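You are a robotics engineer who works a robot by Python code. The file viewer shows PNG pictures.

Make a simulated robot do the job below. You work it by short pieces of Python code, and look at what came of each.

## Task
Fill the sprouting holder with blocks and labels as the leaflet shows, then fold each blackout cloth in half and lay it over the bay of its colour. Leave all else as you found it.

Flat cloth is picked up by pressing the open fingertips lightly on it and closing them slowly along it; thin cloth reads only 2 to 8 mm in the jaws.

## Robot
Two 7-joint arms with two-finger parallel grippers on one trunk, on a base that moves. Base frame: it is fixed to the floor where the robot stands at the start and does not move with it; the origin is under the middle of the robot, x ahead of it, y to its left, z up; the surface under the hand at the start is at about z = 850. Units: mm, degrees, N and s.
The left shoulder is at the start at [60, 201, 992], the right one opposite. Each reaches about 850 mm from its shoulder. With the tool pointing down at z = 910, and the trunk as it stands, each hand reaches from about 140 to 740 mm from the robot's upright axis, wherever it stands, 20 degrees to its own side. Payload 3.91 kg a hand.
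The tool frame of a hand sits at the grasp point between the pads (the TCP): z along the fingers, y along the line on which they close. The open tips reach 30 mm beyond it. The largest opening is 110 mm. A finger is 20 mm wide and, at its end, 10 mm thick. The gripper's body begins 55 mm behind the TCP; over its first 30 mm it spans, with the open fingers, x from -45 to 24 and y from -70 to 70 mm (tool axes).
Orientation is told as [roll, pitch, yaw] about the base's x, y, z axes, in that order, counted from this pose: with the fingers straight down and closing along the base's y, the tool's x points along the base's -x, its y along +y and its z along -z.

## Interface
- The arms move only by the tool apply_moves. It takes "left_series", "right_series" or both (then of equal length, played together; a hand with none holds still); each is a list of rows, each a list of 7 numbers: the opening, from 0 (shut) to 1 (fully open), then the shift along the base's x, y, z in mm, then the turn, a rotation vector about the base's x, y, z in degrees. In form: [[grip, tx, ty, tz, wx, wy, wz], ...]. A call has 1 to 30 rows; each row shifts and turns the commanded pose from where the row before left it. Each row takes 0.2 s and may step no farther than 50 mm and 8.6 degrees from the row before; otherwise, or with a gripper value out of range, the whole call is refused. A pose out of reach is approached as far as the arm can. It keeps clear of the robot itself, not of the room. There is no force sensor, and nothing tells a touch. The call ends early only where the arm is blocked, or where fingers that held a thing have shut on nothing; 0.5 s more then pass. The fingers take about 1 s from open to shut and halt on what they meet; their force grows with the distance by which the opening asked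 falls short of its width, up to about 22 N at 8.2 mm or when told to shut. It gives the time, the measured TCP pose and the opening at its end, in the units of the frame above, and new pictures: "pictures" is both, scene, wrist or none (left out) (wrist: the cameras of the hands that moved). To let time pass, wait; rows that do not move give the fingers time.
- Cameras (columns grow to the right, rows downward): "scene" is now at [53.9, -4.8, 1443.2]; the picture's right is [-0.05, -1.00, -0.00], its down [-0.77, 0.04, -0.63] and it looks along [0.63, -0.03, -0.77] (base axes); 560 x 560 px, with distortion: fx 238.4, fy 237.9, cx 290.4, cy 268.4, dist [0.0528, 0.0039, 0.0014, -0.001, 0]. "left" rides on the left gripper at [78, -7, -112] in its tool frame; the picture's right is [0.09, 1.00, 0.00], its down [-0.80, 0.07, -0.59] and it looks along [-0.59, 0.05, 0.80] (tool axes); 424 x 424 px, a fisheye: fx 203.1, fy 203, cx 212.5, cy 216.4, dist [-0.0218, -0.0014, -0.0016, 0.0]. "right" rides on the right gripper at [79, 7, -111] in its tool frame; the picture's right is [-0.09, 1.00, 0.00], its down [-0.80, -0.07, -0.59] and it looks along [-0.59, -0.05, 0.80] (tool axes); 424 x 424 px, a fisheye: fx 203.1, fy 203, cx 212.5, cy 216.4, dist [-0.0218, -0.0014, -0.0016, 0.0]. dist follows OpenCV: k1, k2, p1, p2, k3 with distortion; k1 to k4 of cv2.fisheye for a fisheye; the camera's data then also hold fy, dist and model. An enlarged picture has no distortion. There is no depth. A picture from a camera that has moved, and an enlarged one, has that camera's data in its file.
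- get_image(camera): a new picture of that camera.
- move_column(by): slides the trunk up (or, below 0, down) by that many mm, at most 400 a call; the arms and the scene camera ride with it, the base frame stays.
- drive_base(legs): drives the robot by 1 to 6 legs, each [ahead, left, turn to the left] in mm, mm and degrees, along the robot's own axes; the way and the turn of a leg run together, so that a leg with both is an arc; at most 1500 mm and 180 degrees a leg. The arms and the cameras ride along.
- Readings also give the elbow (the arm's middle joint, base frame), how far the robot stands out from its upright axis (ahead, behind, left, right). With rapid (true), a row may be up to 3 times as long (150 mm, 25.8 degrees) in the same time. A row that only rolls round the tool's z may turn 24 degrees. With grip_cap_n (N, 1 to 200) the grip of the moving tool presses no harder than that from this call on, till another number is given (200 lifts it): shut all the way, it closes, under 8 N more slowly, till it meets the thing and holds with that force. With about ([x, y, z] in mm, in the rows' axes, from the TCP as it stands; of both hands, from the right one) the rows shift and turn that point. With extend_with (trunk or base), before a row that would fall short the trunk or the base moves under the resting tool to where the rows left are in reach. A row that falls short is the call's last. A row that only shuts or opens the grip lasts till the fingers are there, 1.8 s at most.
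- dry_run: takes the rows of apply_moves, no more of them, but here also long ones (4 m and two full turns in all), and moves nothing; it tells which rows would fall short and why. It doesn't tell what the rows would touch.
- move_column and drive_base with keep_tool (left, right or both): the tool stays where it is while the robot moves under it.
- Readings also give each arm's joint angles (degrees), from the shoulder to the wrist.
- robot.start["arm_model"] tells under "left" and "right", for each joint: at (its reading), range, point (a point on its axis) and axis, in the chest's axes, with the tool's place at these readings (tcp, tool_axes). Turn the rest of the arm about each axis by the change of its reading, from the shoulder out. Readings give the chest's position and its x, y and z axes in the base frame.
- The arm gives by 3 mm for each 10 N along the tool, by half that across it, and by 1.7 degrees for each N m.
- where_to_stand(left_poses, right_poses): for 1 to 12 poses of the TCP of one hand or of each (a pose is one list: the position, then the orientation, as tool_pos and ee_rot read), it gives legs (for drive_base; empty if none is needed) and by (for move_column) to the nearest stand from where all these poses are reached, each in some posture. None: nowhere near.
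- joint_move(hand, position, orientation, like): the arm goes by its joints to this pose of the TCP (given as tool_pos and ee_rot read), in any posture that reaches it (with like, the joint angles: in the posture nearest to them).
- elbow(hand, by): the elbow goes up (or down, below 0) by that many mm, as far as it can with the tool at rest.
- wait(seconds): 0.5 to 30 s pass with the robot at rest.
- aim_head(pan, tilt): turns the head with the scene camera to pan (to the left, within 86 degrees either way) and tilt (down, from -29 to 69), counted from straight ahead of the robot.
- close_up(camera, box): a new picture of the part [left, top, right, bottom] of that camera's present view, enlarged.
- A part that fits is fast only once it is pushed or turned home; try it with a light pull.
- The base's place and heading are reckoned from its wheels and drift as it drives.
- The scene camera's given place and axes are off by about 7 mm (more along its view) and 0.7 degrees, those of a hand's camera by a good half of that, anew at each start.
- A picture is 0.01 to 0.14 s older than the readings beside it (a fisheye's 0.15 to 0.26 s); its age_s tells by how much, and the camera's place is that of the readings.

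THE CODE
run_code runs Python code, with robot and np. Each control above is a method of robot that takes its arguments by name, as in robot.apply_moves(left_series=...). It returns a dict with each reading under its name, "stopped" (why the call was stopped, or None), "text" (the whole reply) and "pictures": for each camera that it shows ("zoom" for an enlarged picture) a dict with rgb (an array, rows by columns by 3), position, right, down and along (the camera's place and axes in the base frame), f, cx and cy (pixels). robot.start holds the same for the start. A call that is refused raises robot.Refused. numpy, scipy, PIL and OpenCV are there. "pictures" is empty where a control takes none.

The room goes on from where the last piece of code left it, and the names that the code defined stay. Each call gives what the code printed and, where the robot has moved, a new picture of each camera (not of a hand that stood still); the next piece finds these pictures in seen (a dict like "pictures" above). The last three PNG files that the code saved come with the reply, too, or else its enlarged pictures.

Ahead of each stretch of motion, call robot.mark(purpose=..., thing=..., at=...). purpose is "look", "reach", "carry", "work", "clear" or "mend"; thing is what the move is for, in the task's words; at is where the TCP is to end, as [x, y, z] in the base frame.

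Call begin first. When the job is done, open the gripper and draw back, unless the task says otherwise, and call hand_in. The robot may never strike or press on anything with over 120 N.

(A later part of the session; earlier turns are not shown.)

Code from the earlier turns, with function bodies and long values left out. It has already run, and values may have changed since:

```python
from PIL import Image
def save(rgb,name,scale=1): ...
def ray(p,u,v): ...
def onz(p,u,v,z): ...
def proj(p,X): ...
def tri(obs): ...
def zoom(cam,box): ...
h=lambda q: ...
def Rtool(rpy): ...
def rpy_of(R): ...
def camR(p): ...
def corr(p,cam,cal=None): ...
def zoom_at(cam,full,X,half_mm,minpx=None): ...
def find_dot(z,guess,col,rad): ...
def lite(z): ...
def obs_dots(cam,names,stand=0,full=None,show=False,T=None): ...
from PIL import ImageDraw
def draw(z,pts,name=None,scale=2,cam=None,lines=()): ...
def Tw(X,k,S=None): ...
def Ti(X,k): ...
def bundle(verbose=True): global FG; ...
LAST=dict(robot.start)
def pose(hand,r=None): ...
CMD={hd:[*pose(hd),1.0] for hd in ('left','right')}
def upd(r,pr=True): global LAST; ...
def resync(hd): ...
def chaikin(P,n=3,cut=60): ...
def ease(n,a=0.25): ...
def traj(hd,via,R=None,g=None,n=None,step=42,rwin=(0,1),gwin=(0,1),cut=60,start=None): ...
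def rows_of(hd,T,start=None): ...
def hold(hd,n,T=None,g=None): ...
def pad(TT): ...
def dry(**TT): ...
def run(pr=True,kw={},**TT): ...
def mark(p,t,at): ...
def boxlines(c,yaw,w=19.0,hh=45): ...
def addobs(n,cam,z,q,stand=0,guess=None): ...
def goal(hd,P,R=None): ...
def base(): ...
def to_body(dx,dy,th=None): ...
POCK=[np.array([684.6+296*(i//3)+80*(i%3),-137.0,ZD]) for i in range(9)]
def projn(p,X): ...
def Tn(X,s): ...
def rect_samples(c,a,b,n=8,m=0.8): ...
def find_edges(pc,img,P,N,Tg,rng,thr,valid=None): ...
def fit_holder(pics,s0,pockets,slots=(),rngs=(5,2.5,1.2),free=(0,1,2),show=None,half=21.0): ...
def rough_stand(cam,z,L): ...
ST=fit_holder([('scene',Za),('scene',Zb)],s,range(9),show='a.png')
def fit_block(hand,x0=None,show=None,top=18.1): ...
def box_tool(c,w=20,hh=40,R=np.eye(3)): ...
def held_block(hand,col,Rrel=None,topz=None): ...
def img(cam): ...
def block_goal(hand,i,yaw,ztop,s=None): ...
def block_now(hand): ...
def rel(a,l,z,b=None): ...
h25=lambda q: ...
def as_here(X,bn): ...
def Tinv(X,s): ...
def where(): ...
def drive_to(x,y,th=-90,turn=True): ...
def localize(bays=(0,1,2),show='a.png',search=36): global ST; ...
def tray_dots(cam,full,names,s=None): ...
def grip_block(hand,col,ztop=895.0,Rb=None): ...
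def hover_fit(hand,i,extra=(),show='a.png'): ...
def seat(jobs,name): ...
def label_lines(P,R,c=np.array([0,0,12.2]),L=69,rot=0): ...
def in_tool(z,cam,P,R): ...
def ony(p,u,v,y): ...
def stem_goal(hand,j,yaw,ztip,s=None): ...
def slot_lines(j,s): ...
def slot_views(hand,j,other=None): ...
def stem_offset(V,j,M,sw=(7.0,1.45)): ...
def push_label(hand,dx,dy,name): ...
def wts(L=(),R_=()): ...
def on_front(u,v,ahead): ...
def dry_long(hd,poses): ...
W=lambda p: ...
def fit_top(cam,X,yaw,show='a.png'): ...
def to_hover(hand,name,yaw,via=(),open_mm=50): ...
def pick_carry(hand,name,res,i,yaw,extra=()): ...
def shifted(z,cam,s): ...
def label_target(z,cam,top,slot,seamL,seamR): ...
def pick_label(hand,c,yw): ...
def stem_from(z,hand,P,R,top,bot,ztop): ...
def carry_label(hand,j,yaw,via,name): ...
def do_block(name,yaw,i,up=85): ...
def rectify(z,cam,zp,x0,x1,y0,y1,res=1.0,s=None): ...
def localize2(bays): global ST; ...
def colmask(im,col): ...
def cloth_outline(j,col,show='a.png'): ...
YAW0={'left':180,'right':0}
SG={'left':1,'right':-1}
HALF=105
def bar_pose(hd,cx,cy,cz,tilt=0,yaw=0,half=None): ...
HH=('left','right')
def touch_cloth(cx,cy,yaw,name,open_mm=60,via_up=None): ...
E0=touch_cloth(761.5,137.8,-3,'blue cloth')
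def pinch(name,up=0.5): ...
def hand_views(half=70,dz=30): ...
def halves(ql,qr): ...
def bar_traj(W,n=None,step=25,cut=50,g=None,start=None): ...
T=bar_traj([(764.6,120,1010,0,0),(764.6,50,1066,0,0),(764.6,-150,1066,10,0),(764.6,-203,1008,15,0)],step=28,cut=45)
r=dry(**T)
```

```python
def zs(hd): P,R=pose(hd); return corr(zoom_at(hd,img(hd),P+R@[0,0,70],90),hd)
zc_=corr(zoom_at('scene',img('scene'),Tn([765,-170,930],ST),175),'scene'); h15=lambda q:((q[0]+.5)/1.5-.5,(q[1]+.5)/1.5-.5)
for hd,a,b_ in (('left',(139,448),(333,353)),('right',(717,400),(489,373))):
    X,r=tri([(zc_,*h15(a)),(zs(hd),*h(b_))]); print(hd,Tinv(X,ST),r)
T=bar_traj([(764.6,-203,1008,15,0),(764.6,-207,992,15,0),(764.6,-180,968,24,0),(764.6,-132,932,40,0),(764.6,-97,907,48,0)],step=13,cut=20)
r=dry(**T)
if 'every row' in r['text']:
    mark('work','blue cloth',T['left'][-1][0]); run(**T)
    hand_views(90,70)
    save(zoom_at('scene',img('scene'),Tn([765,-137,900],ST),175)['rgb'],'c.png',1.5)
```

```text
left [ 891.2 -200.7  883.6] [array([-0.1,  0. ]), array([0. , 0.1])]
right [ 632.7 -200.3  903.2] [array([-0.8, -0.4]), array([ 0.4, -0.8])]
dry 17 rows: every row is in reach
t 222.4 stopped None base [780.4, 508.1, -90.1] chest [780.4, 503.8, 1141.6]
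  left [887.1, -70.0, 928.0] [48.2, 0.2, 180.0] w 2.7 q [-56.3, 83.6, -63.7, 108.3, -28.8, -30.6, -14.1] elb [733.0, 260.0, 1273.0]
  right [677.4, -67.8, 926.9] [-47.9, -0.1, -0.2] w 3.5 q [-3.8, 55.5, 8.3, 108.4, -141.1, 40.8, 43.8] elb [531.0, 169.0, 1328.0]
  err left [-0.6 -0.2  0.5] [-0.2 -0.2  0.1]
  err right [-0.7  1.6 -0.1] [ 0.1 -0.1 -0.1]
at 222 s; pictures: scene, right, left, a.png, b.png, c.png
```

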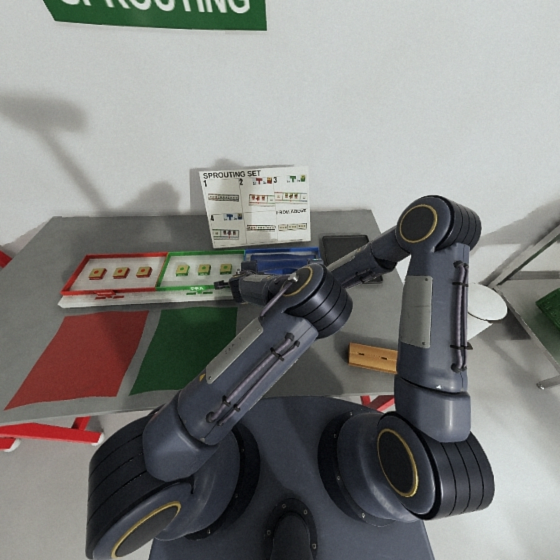

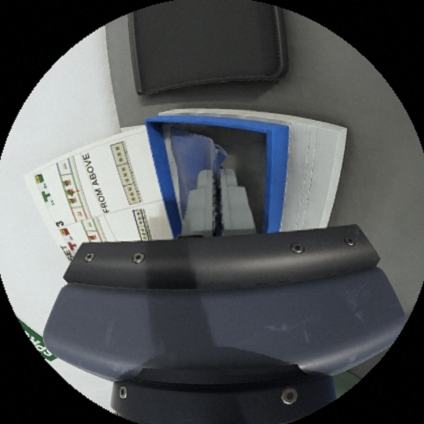

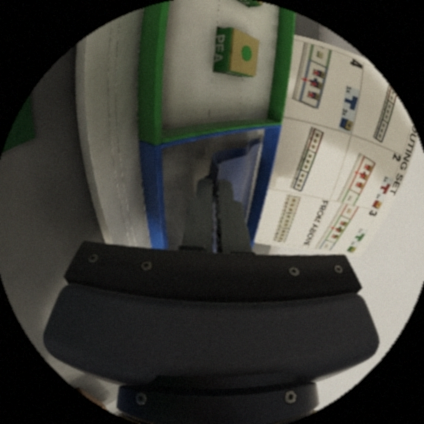

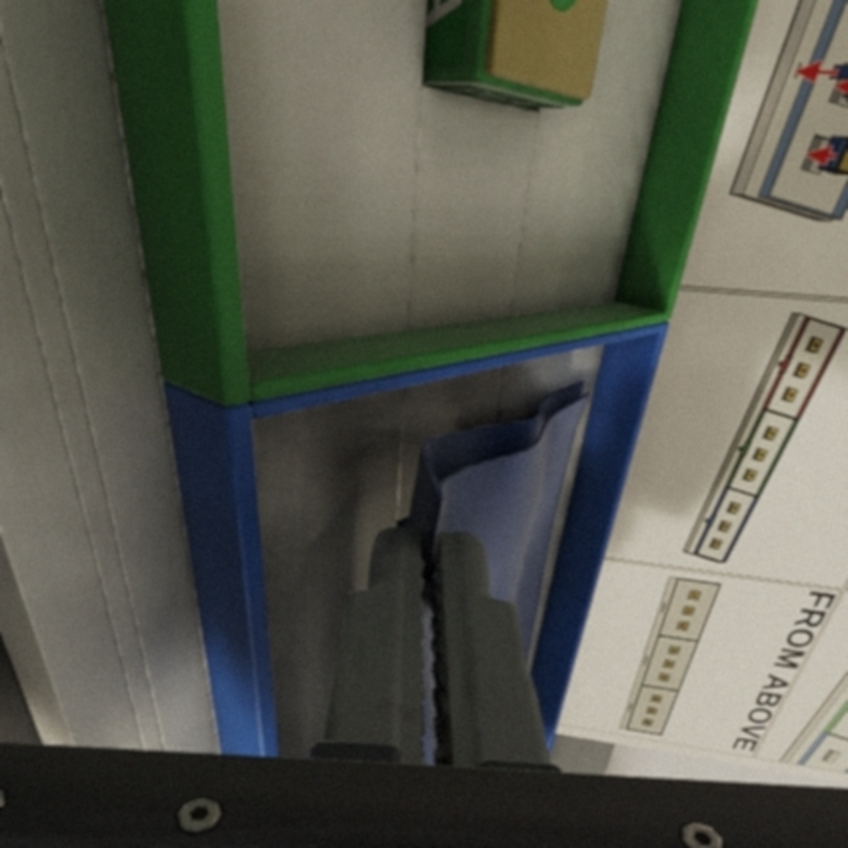

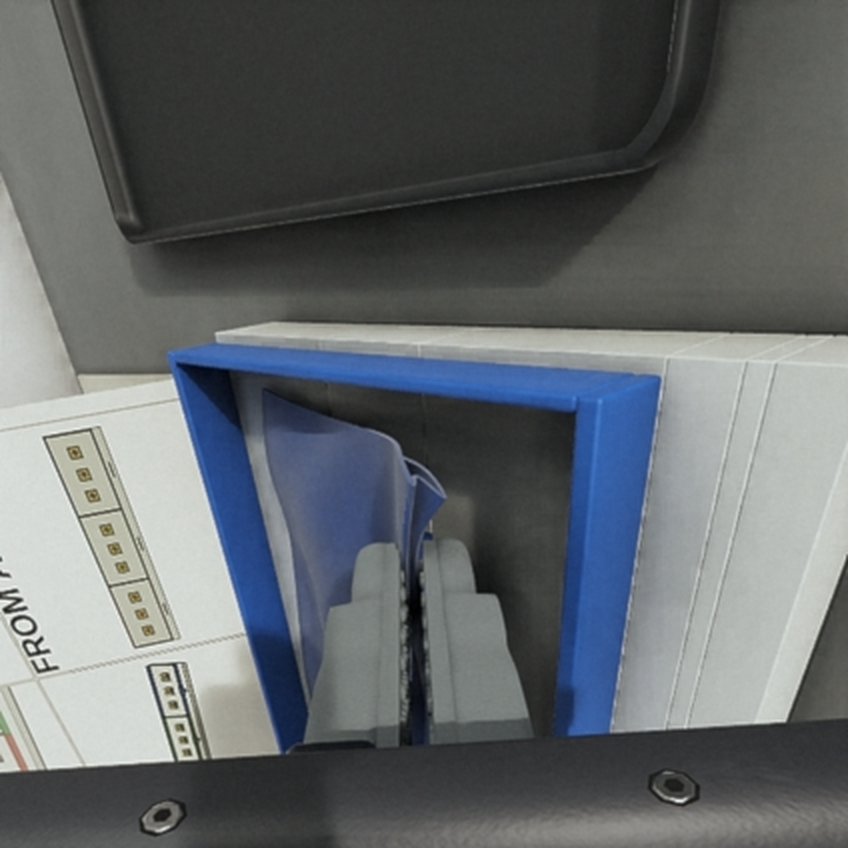

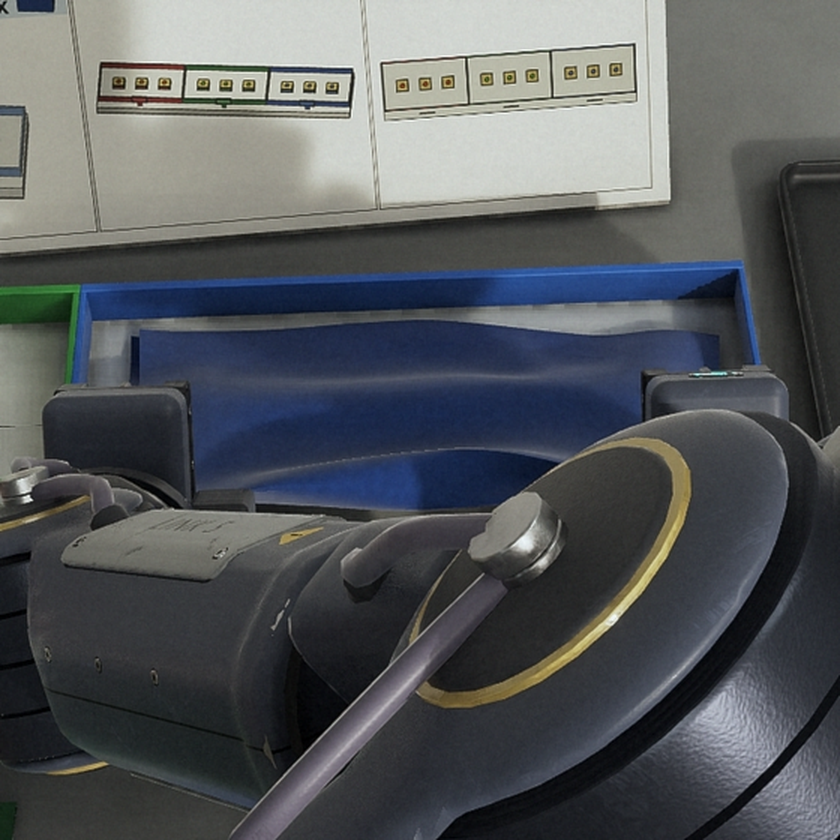

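```python
T=bar_traj([(764.6,-97,907,48,0),(764.6,-86,913,46,0)],n=3); run(pr=False,**T)
mark('clear','blue cloth',bar_pose('left',764.6,-30,975,35)[0])
run(pr=False,**{hd:hold(hd,1,g=18/110) for hd in HH}); print([LAST[hd+'_width'] for hd in HH])
T=bar_traj([(764.6,-86,913,46,0),(764.6,-50,950,44,0),(764.6,-35,985,32,0)],step=20,cut=20); run(**T)
hand_views(110,90)
save(zoom_at('scene',img('scene'),Tn([765,-137,900],ST),175)['rgb'],'c.png',1.5)
```

```text
[17.9, 17.6]
t 227.0 stopped None base [780.4, 508.1, -90.1] chest [780.9, 504.0, 1141.7]
  left [887.7, -14.2, 1011.4] [32.1, 0.4, -180.0] w 17.9 q [-35.8, 38.6, -24.3, 111.8, -64.1, 13.9, -15.5] elb [957.0, 275.0, 1432.0]
  right [678.4, -13.0, 1010.8] [-32.3, -0.1, 0.0] w 17.6 q [-15.3, 36.3, 2.4, 112.1, -84.2, 27.0, -2.6] elb [536.0, 253.0, 1416.0]
  err left [-0.   0.   0.6] [-0.1 -0.4  0.1]
  err right [0.3 0.8 0.5] [-0.3 -0.1  0.1]
at 227 s; pictures: scene, right, left, a.png, b.png, c.png
```

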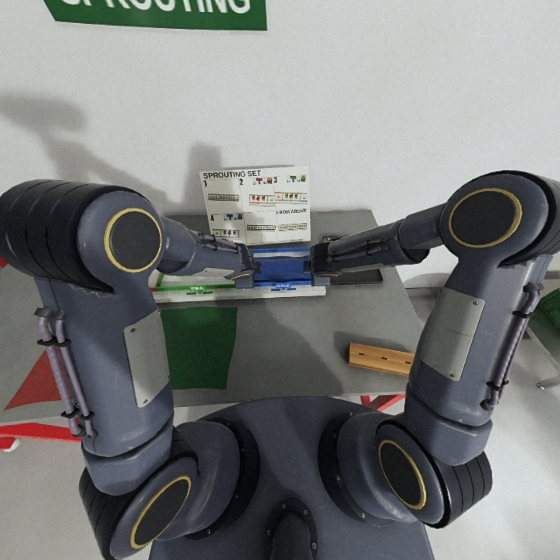

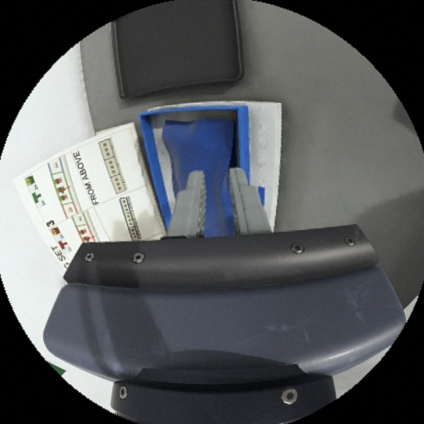

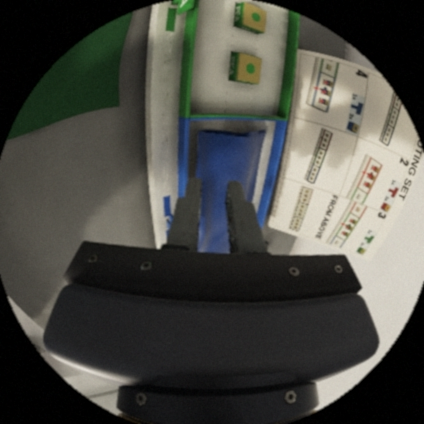

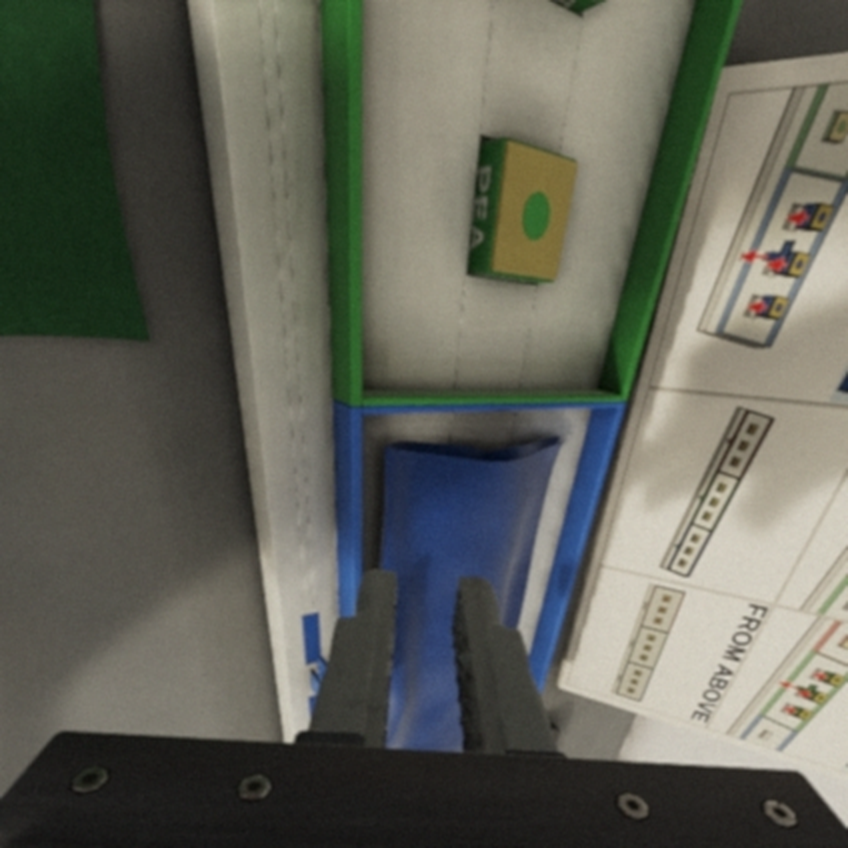

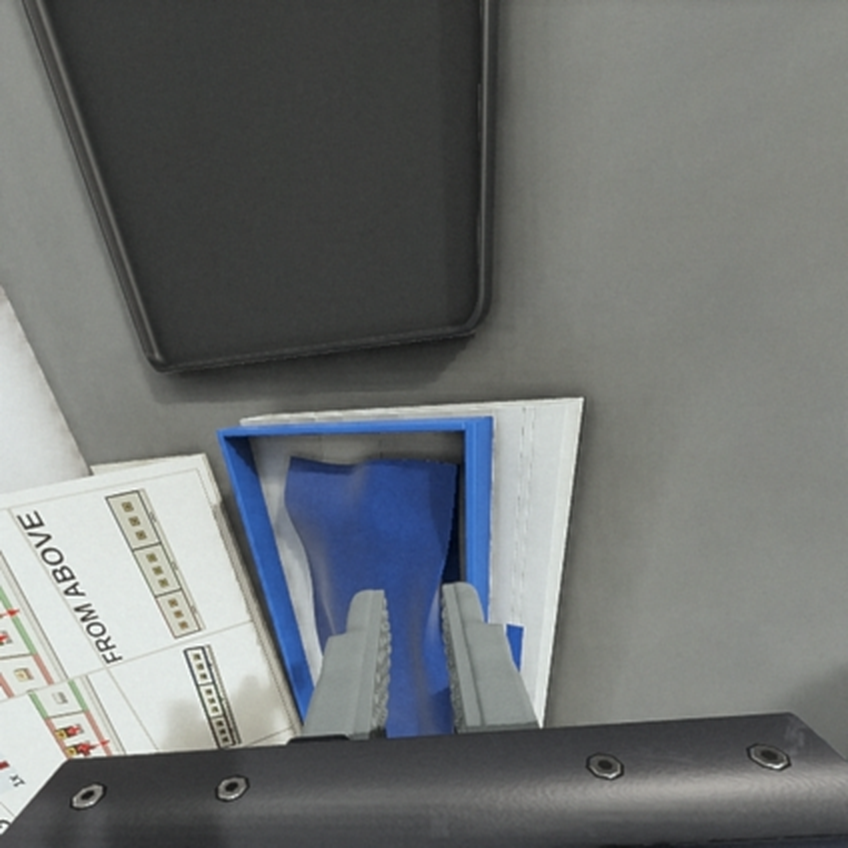

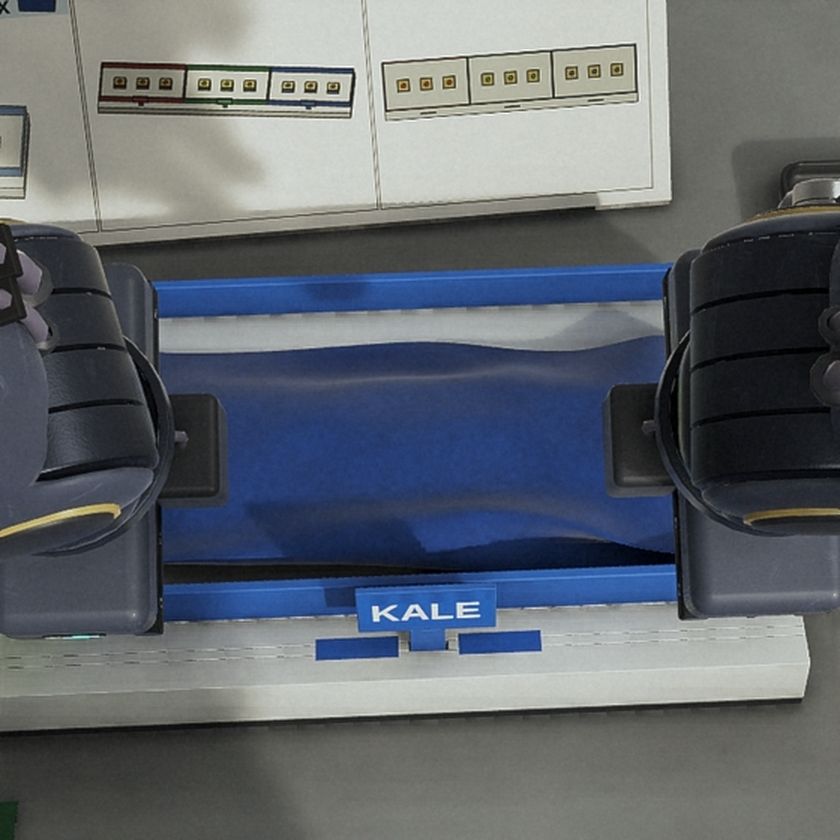

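```python
def hands_back(name):
    hd0=base()[2]; T={}
    for hd in HH: T[hd]=traj(hd,[rel(380,SG[hd]*160,1010)],Rtool([0,0,hd0+90+YAW0[hd]]),g=60/110,n=8)
    mark('clear',name,T['left'][-1][0]); run(**T)
hands_back('blue cloth')
def bay_view(j,col,show='a.png',zp=886):
    cx=POCK[3*j+1][0]; z=zoom_at('scene',img('scene'),Tn([cx,-137,890],ST),165)
    im,XX,YY=rectify(z,'scene',zp,cx-165,cx+165,-250,-10,0.3); I=Image.fromarray(im); d=ImageDraw.Draw(I)
    px=lambda x,y:((cx+165-x)/0.3,(y+250)/0.3)
    for y in range(-240,-10,20): d.line([px(cx+165,y),px(cx+160,y)],fill=(255,255,0)); d.text(px(cx+159,y-1),str(y),fill=(255,255,0))
    for i in range(3*j,3*j+3):
        x=POCK[i][0]; d.line([px(x+a*20,-137+b*20) for a,b in [(1,1),(1,-1),(-1,-1),(-1,1),(1,1)]],fill=(255,255,0))
    I.save(show); return z
z=bay_view(0,'B'); save(z['rgb'],'b.png',2)
```

```text
t 229.2 stopped None base [780.4, 508.1, -90.1] chest [781.0, 504.4, 1141.7]
  left [939.8, 128.3, 1010.8] [0.1, 0.1, 179.8] w 60.5 q [-10.1, 24.3, 2.0, 119.7, -30.3, 44.3, -54.8] elb [1065.0, 309.0, 1440.0]
  right [619.8, 129.2, 1010.2] [0.2, -0.2, 0.0] w 60.8 q [4.4, 25.2, 18.7, 119.8, -38.0, 47.8, -48.3] elb [464.0, 303.0, 1425.0]
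  err left [0.1 0.5 0.8] [-0.1 -0.1 -0.1]
  err right [0.1 0.8 0.2] [ 0.2 -0.2  0.1]
at 229 s; pictures: scene, right, left, a.png, b.png
```

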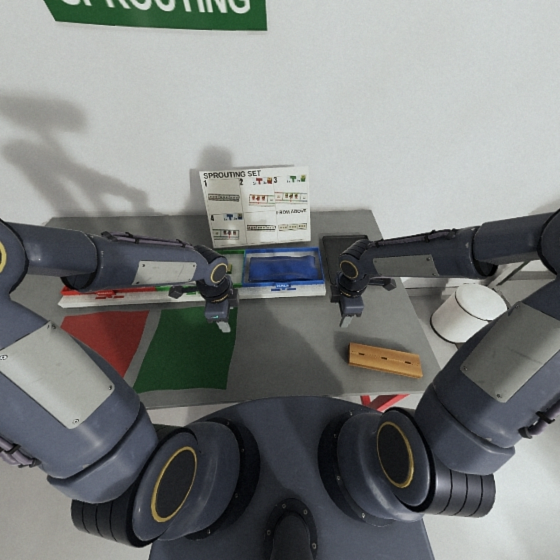

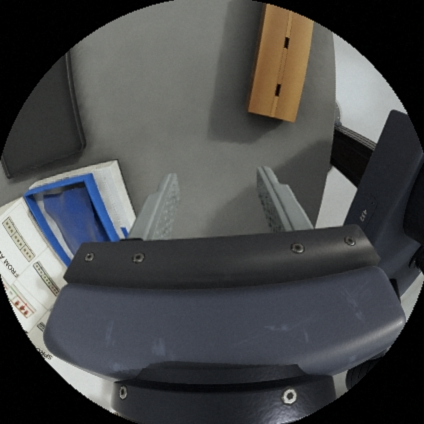

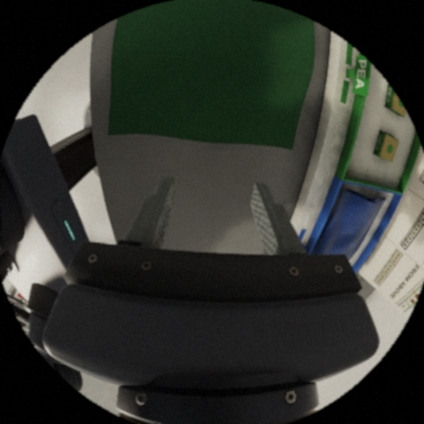

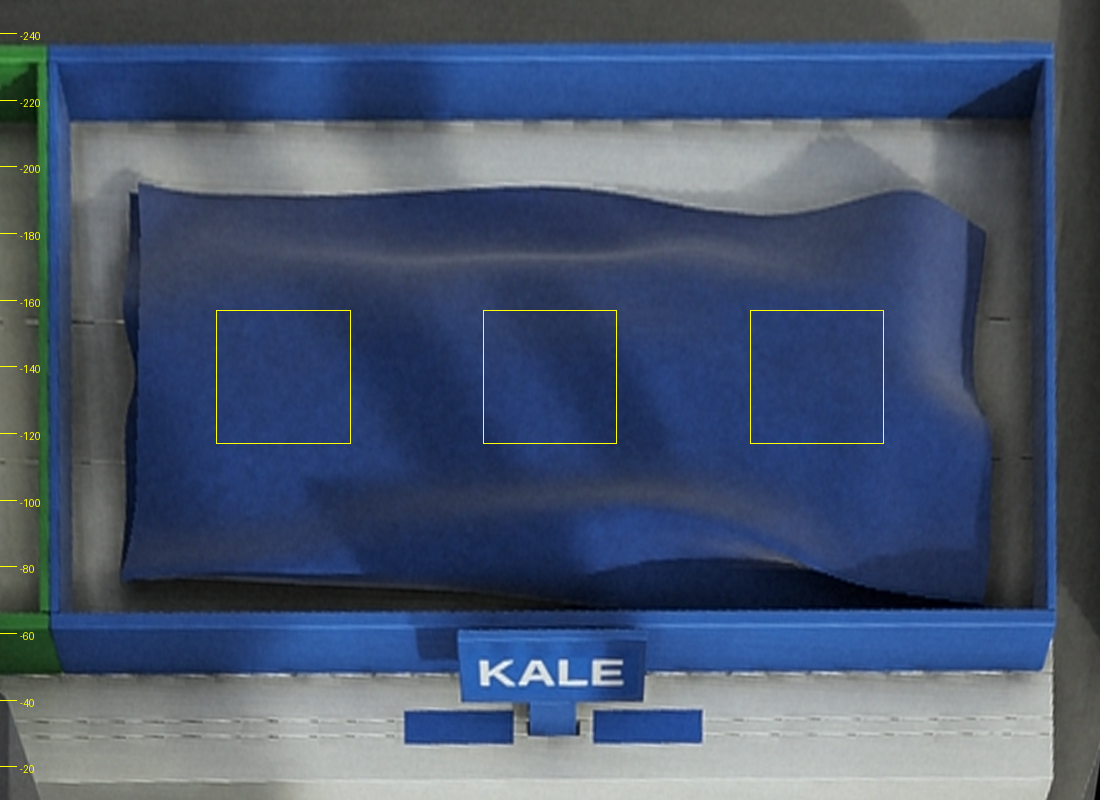

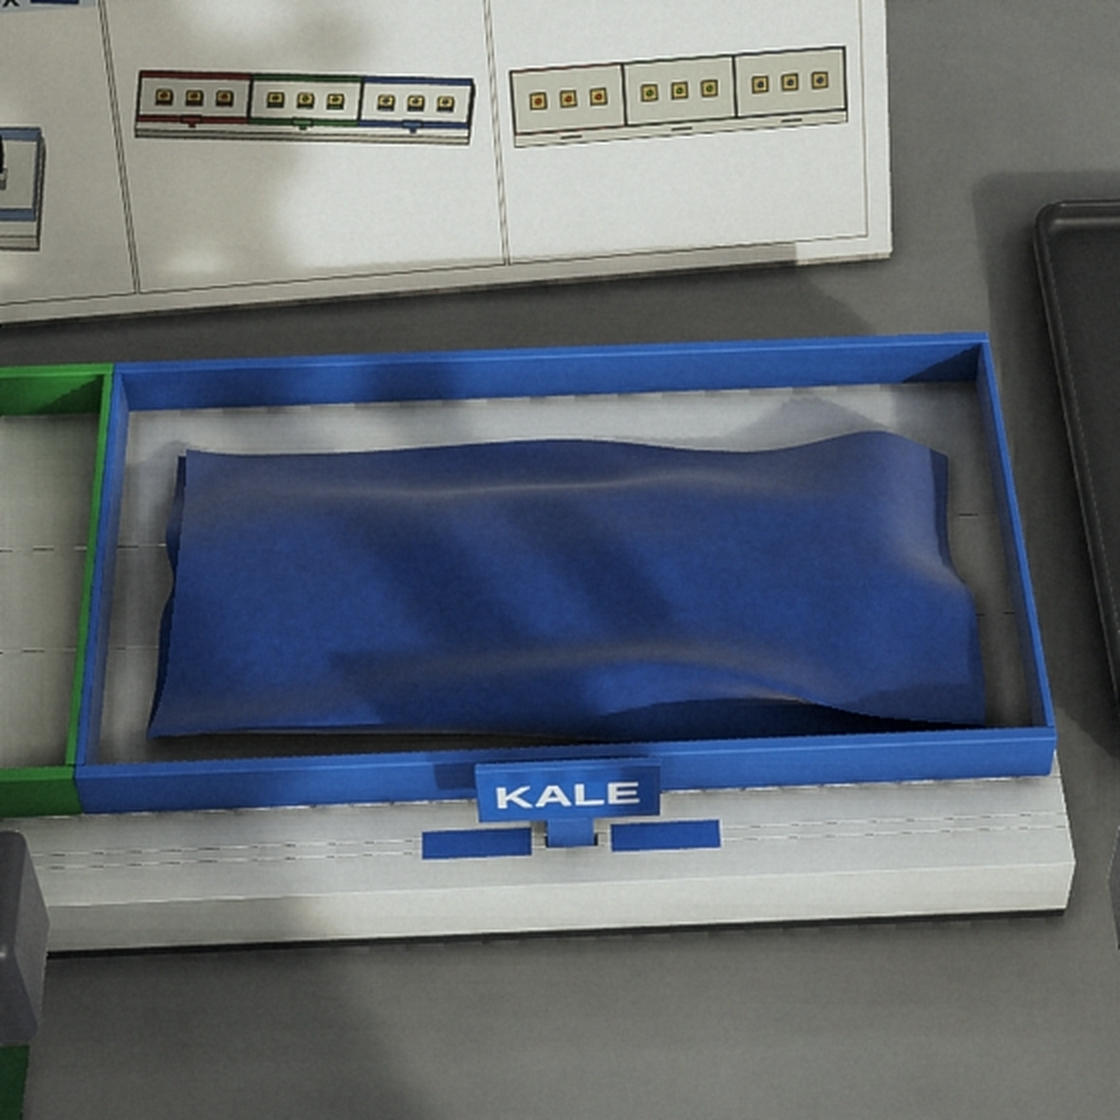

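```python
mark('reach','green cloth',Tn([1220,145,1010],ST))
drive_to(1060,522,-90)
full=localize2((1,2))
CG=cloth_outline(1,'G')
```

```text
t 231.5 stopped None base [1070.8, 526.9, -89.6] chest [1066.7, 524.6, 1141.7]
  left [1227.3, 149.4, 1010.3] [0.1, 0.1, -179.9] w 60.5 q [-10.1, 24.4, 2.0, 119.8, -30.3, 44.2, -54.7] elb [1351.0, 330.0, 1439.0]
  right [907.3, 148.5, 1010.3] [0.2, -0.2, 0.3] w 60.8 q [4.4, 25.2, 18.7, 119.8, -38.0, 47.8, -48.2] elb [751.0, 321.0, 1425.0]
world [1052.2  521.5  -89.5]
blocks seen 3
stand [23.6  8.3 -0.   0. ] res 0.7 world [1046.9  518.8  -89.6]
corners [[1187.6, 6.6], [928.4, 10.6], [934.4, 271.4], [1193.6, 268.6]] centre [1058.1  135.1] area 67248
-115 10.2 271.4 mid 140.8
-100 10.2 269.4 mid 139.8
-50 6.2 263.8 mid 135.0
0 0.6 264.2 mid 132.4
50 3.8 261.8 mid 132.8
100 6.2 263.8 mid 135.0
115 6.6 265.4 mid 136.0
midline x 924.4 1187.6
at 232 s; pictures: scene, right, left, a.png
```

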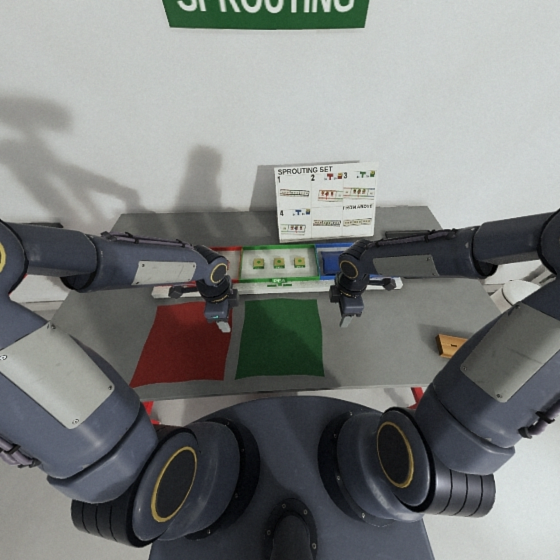

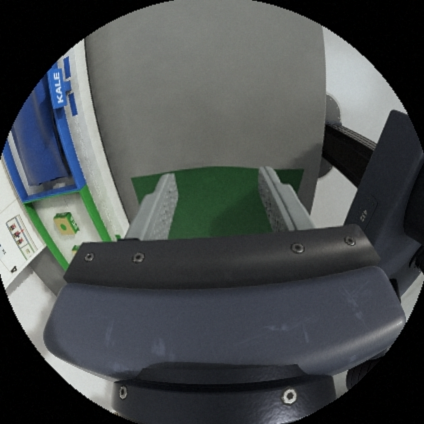

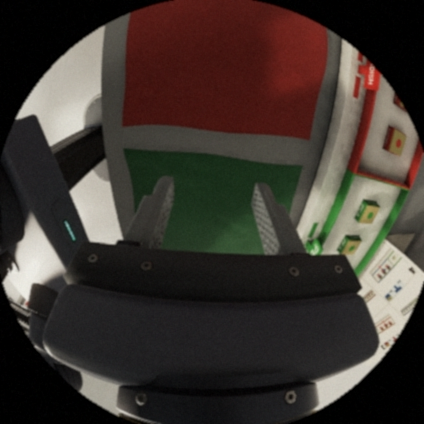

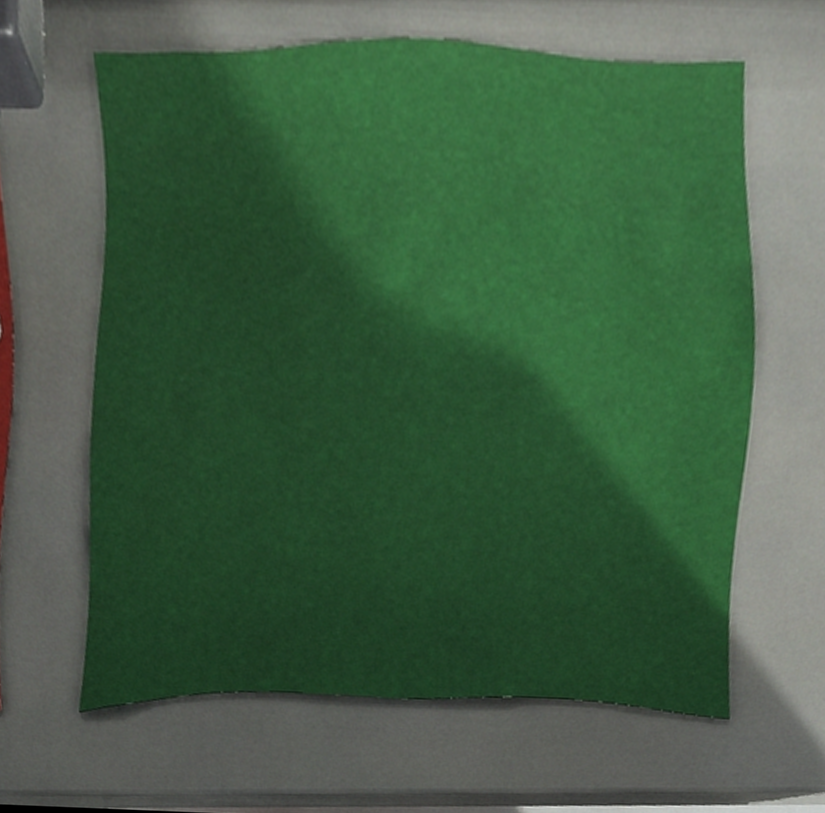

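```python
def pinch(name,w0,up=0.6):
    mark('work',name,CMD['left'][0]); ws=list(np.arange(w0-4,11,-4.))+[6,0,0,0]; n=len(ws)
    T={hd:[(CMD[hd][0]+[0,0,up*(k+1)/n],CMD[hd][1],w/110) for k,w in enumerate(ws)] for hd in HH}
    t0=LAST['t']; run(pr=False,**T); print('took',LAST['t']-t0)
    for hd in HH: print(hd,LAST[hd+'_tool_pos'],'w',LAST[hd+'_width'])
    return all(1.2<LAST[hd+'_width']<9 for hd in HH)
E0=touch_cloth(1059,139.0,-1,'green cloth',open_mm=52)
ok=pinch('green cloth',52); hand_views()
save(zoom_at('scene',img('scene'),Tn([1060,137,852],ST),175)['rgb'],'c.png',1.5)
```

```text
{'left': [1187.6, 145.3, 886.4], 'right': [977.4, 149.3, 885.6]} {'left': array([-0.1,  0.1,  0.4]), 'right': array([-0.3,  0.3, -0.4])}
left [1187.4, 145.5, 881.5] lag [-0.3  0.3  2. ] w 51.5
right [977.7, 148.6, 881.4] lag [-0.  -0.4  1.9] w 51.9
took 9.600000000000023
left [1186.9, 145.5, 881.6] w 8.6
right [978.1, 148.0, 881.4] w 5.9
at 244 s; pictures: scene, right, left, a.png, b.png, c.png
```

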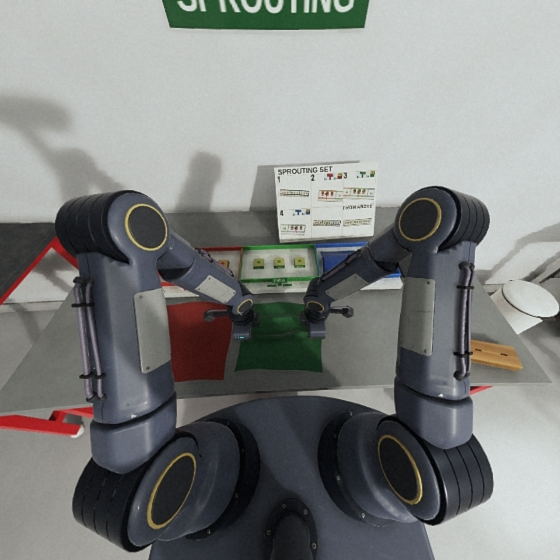

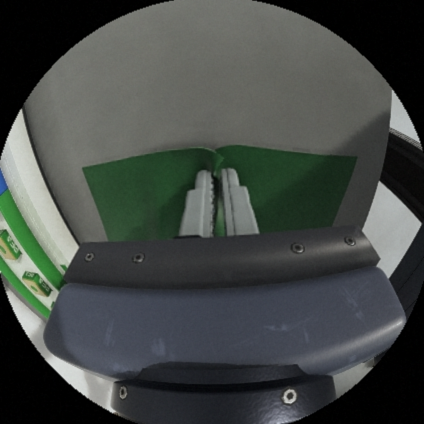

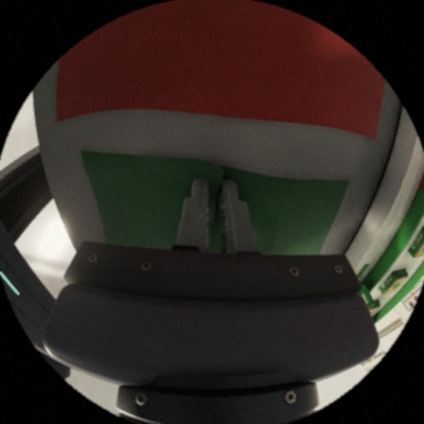

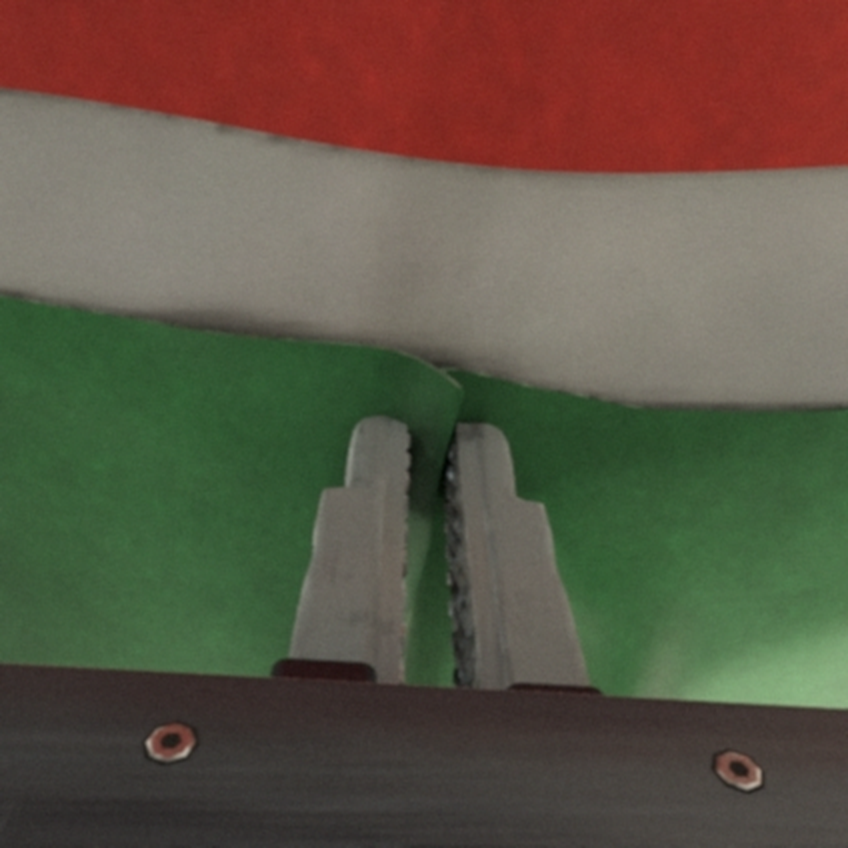

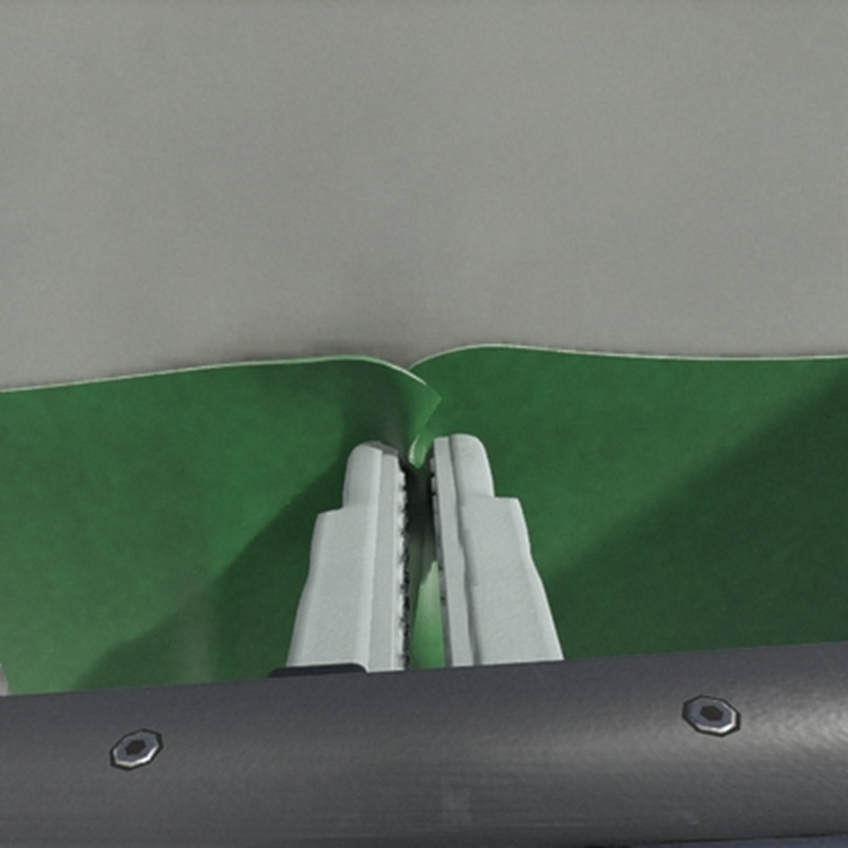

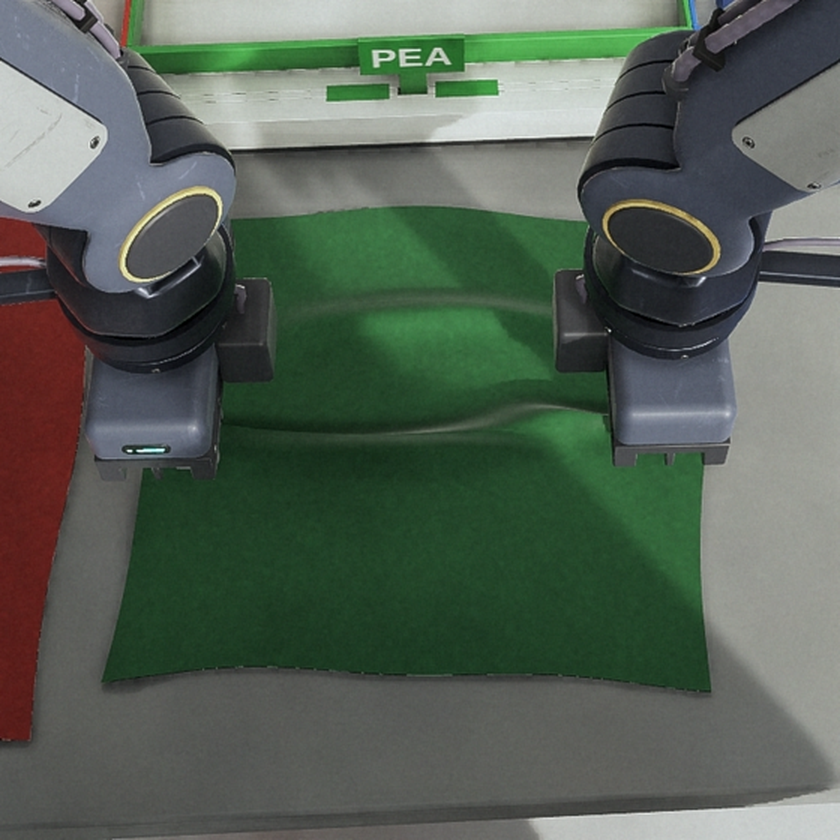

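```python
halves([(82,152),(348,181)],[(358,156),(82,167)])
T=bar_traj([(1059,139,850,0,-1),(1059,139,960,0,-1),(1060.6,120,1010,0,0)],step=20)
mark('work','green cloth',T['left'][-1][0]); run(**T)
hand_views(90,70)
save(zoom_at('scene',img('scene'),Tn([1060,120,950],ST),175)['rgb'],'c.png',1.5)
```

```text
left [array([ 32.6, 105.9]), array([  21.5, -115.9])]
right [array([-18.2, 120.1]), array([ -30.1, -108.2])]
t 246.5 stopped None base [1070.7, 526.9, -89.6] chest [1066.3, 524.4, 1141.7]
  left [1189.0, 127.7, 1039.3] [-0.2, 0.0, -180.0] w 2.3 q [-13.7, 26.3, 5.6, 112.4, -27.7, 51.7, -52.1] elb [1339.0, 322.0, 1439.0]
  right [978.9, 128.2, 1039.8] [-0.2, -0.1, 0.0] w 2.3 q [-6.3, 30.0, 20.8, 111.2, -35.4, 55.0, -40.2] elb [782.9, 297.0, 1423.0]
  err left [-0.3 -0.2 -0.3] [ 0.2 -0.   0. ]
  err right [-0.7  0.3 -0.6] [-0.2 -0.1  0. ]
at 249 s; pictures: scene, right, left, a.png, b.png, c.png
```

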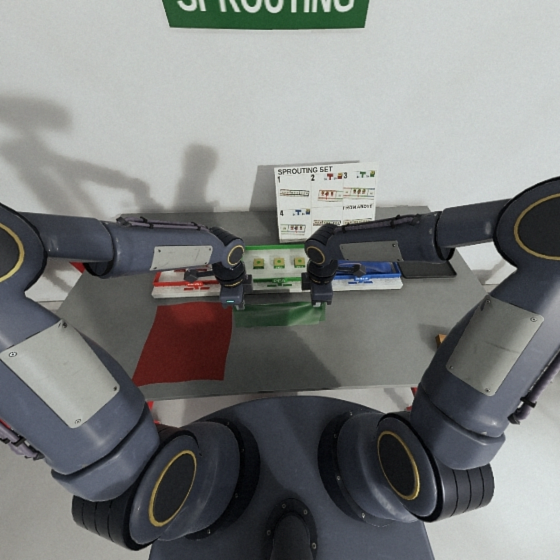

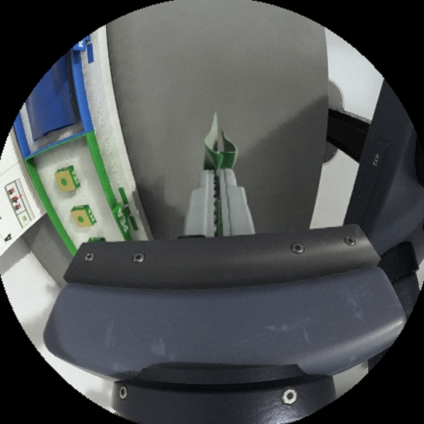

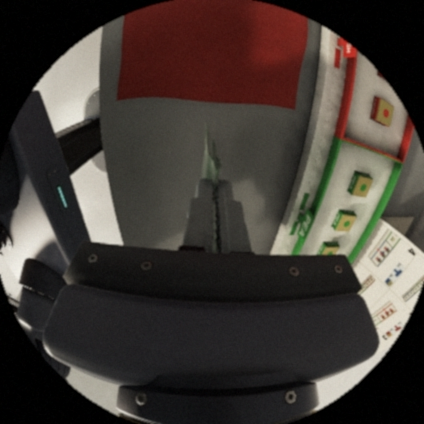

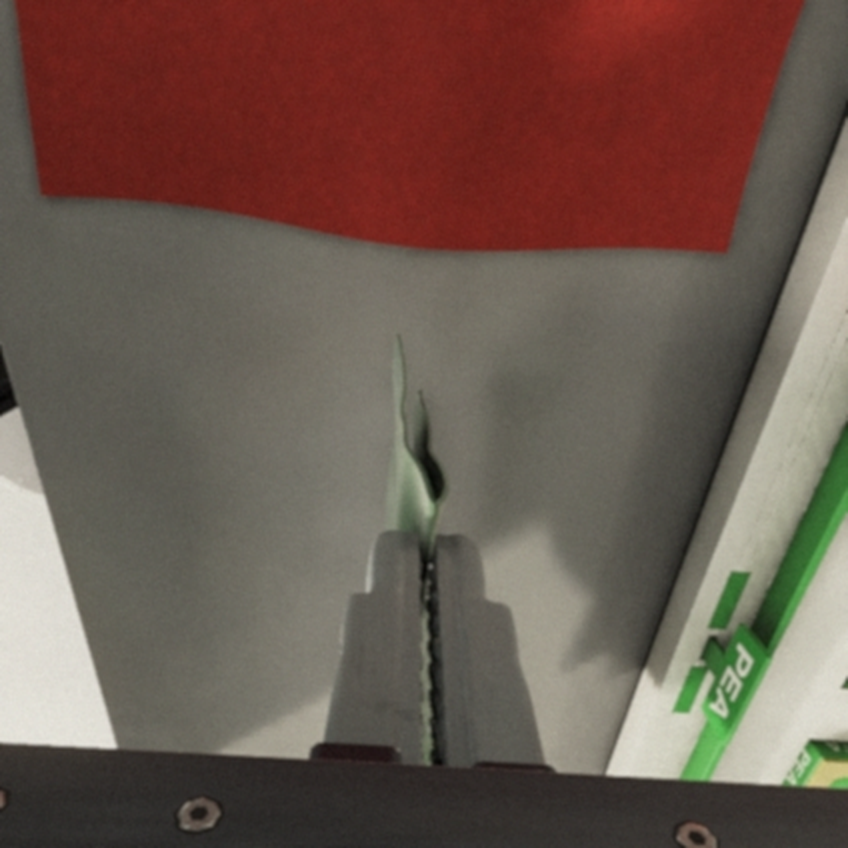

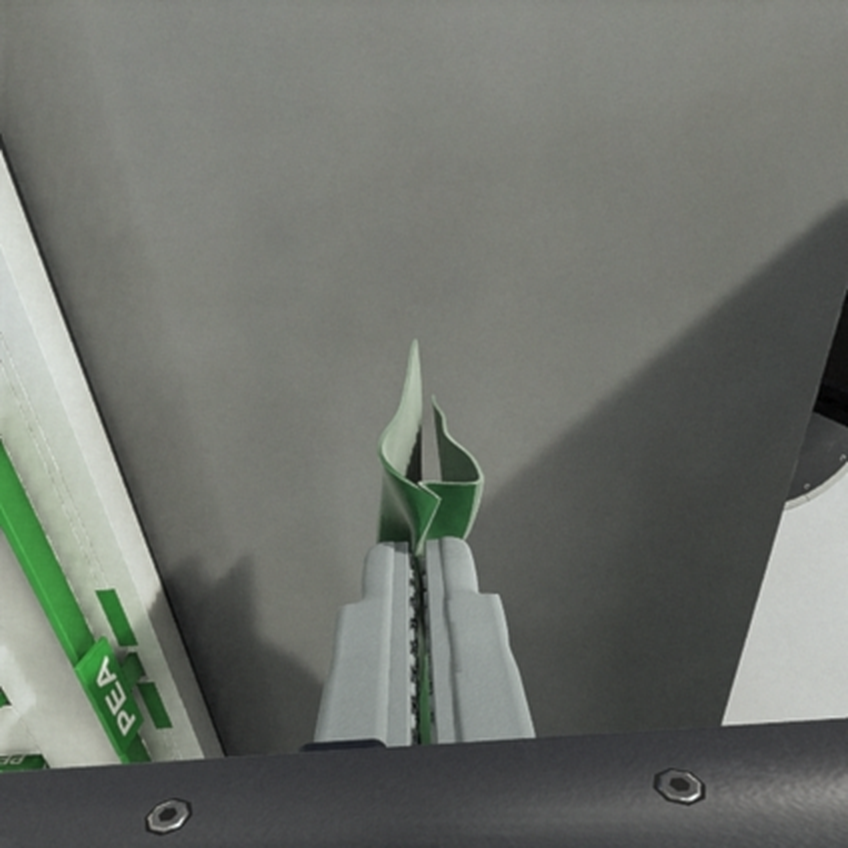

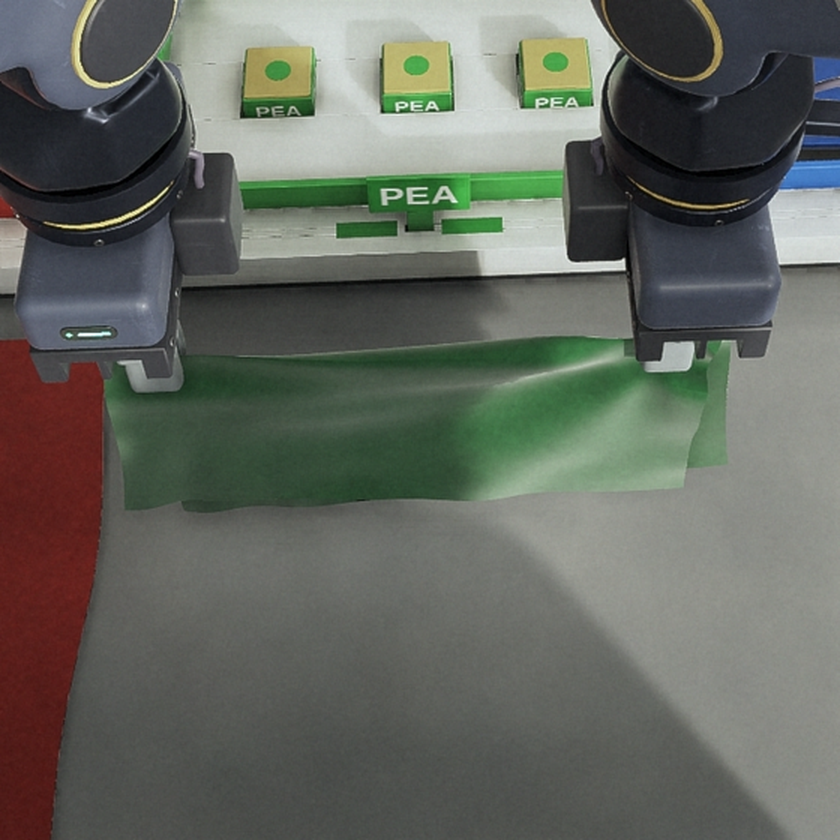

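```python
zc_=corr(zoom_at('scene',img('scene'),Tn([1060,120,950],ST),175),'scene')
for hd,nm,a,b_ in (('left','near',(126,509),(399,335)),('left','far',(187,512),(420,391)),('right','near',(684,487),(435,396)),('right','far',(725,464),(415,339))):
    X,r=tri([(zc_,*h15(a)),(zs(hd),*h(b_))]); print(hd,nm,Tinv(X,ST),r)
```

```text
left near [1197.   131.2  901. ] [array([ 0.5, -0.4]), array([-0.4, -0.6])]
left far [1173.   122.1  876.9] [array([ 0.7, -0.7]), array([-0.6, -0.8])]
right near [937.6 129.  897.2] [array([-0.6, -0.4]), array([ 0.3, -0.6])]
right far [917.7 122.7 905.6] [array([0.3, 0.2]), array([-0.1,  0.3])]
at 249 s; pictures: 631_zoom.png, 633_zoom.png, 635_zoom.png
```

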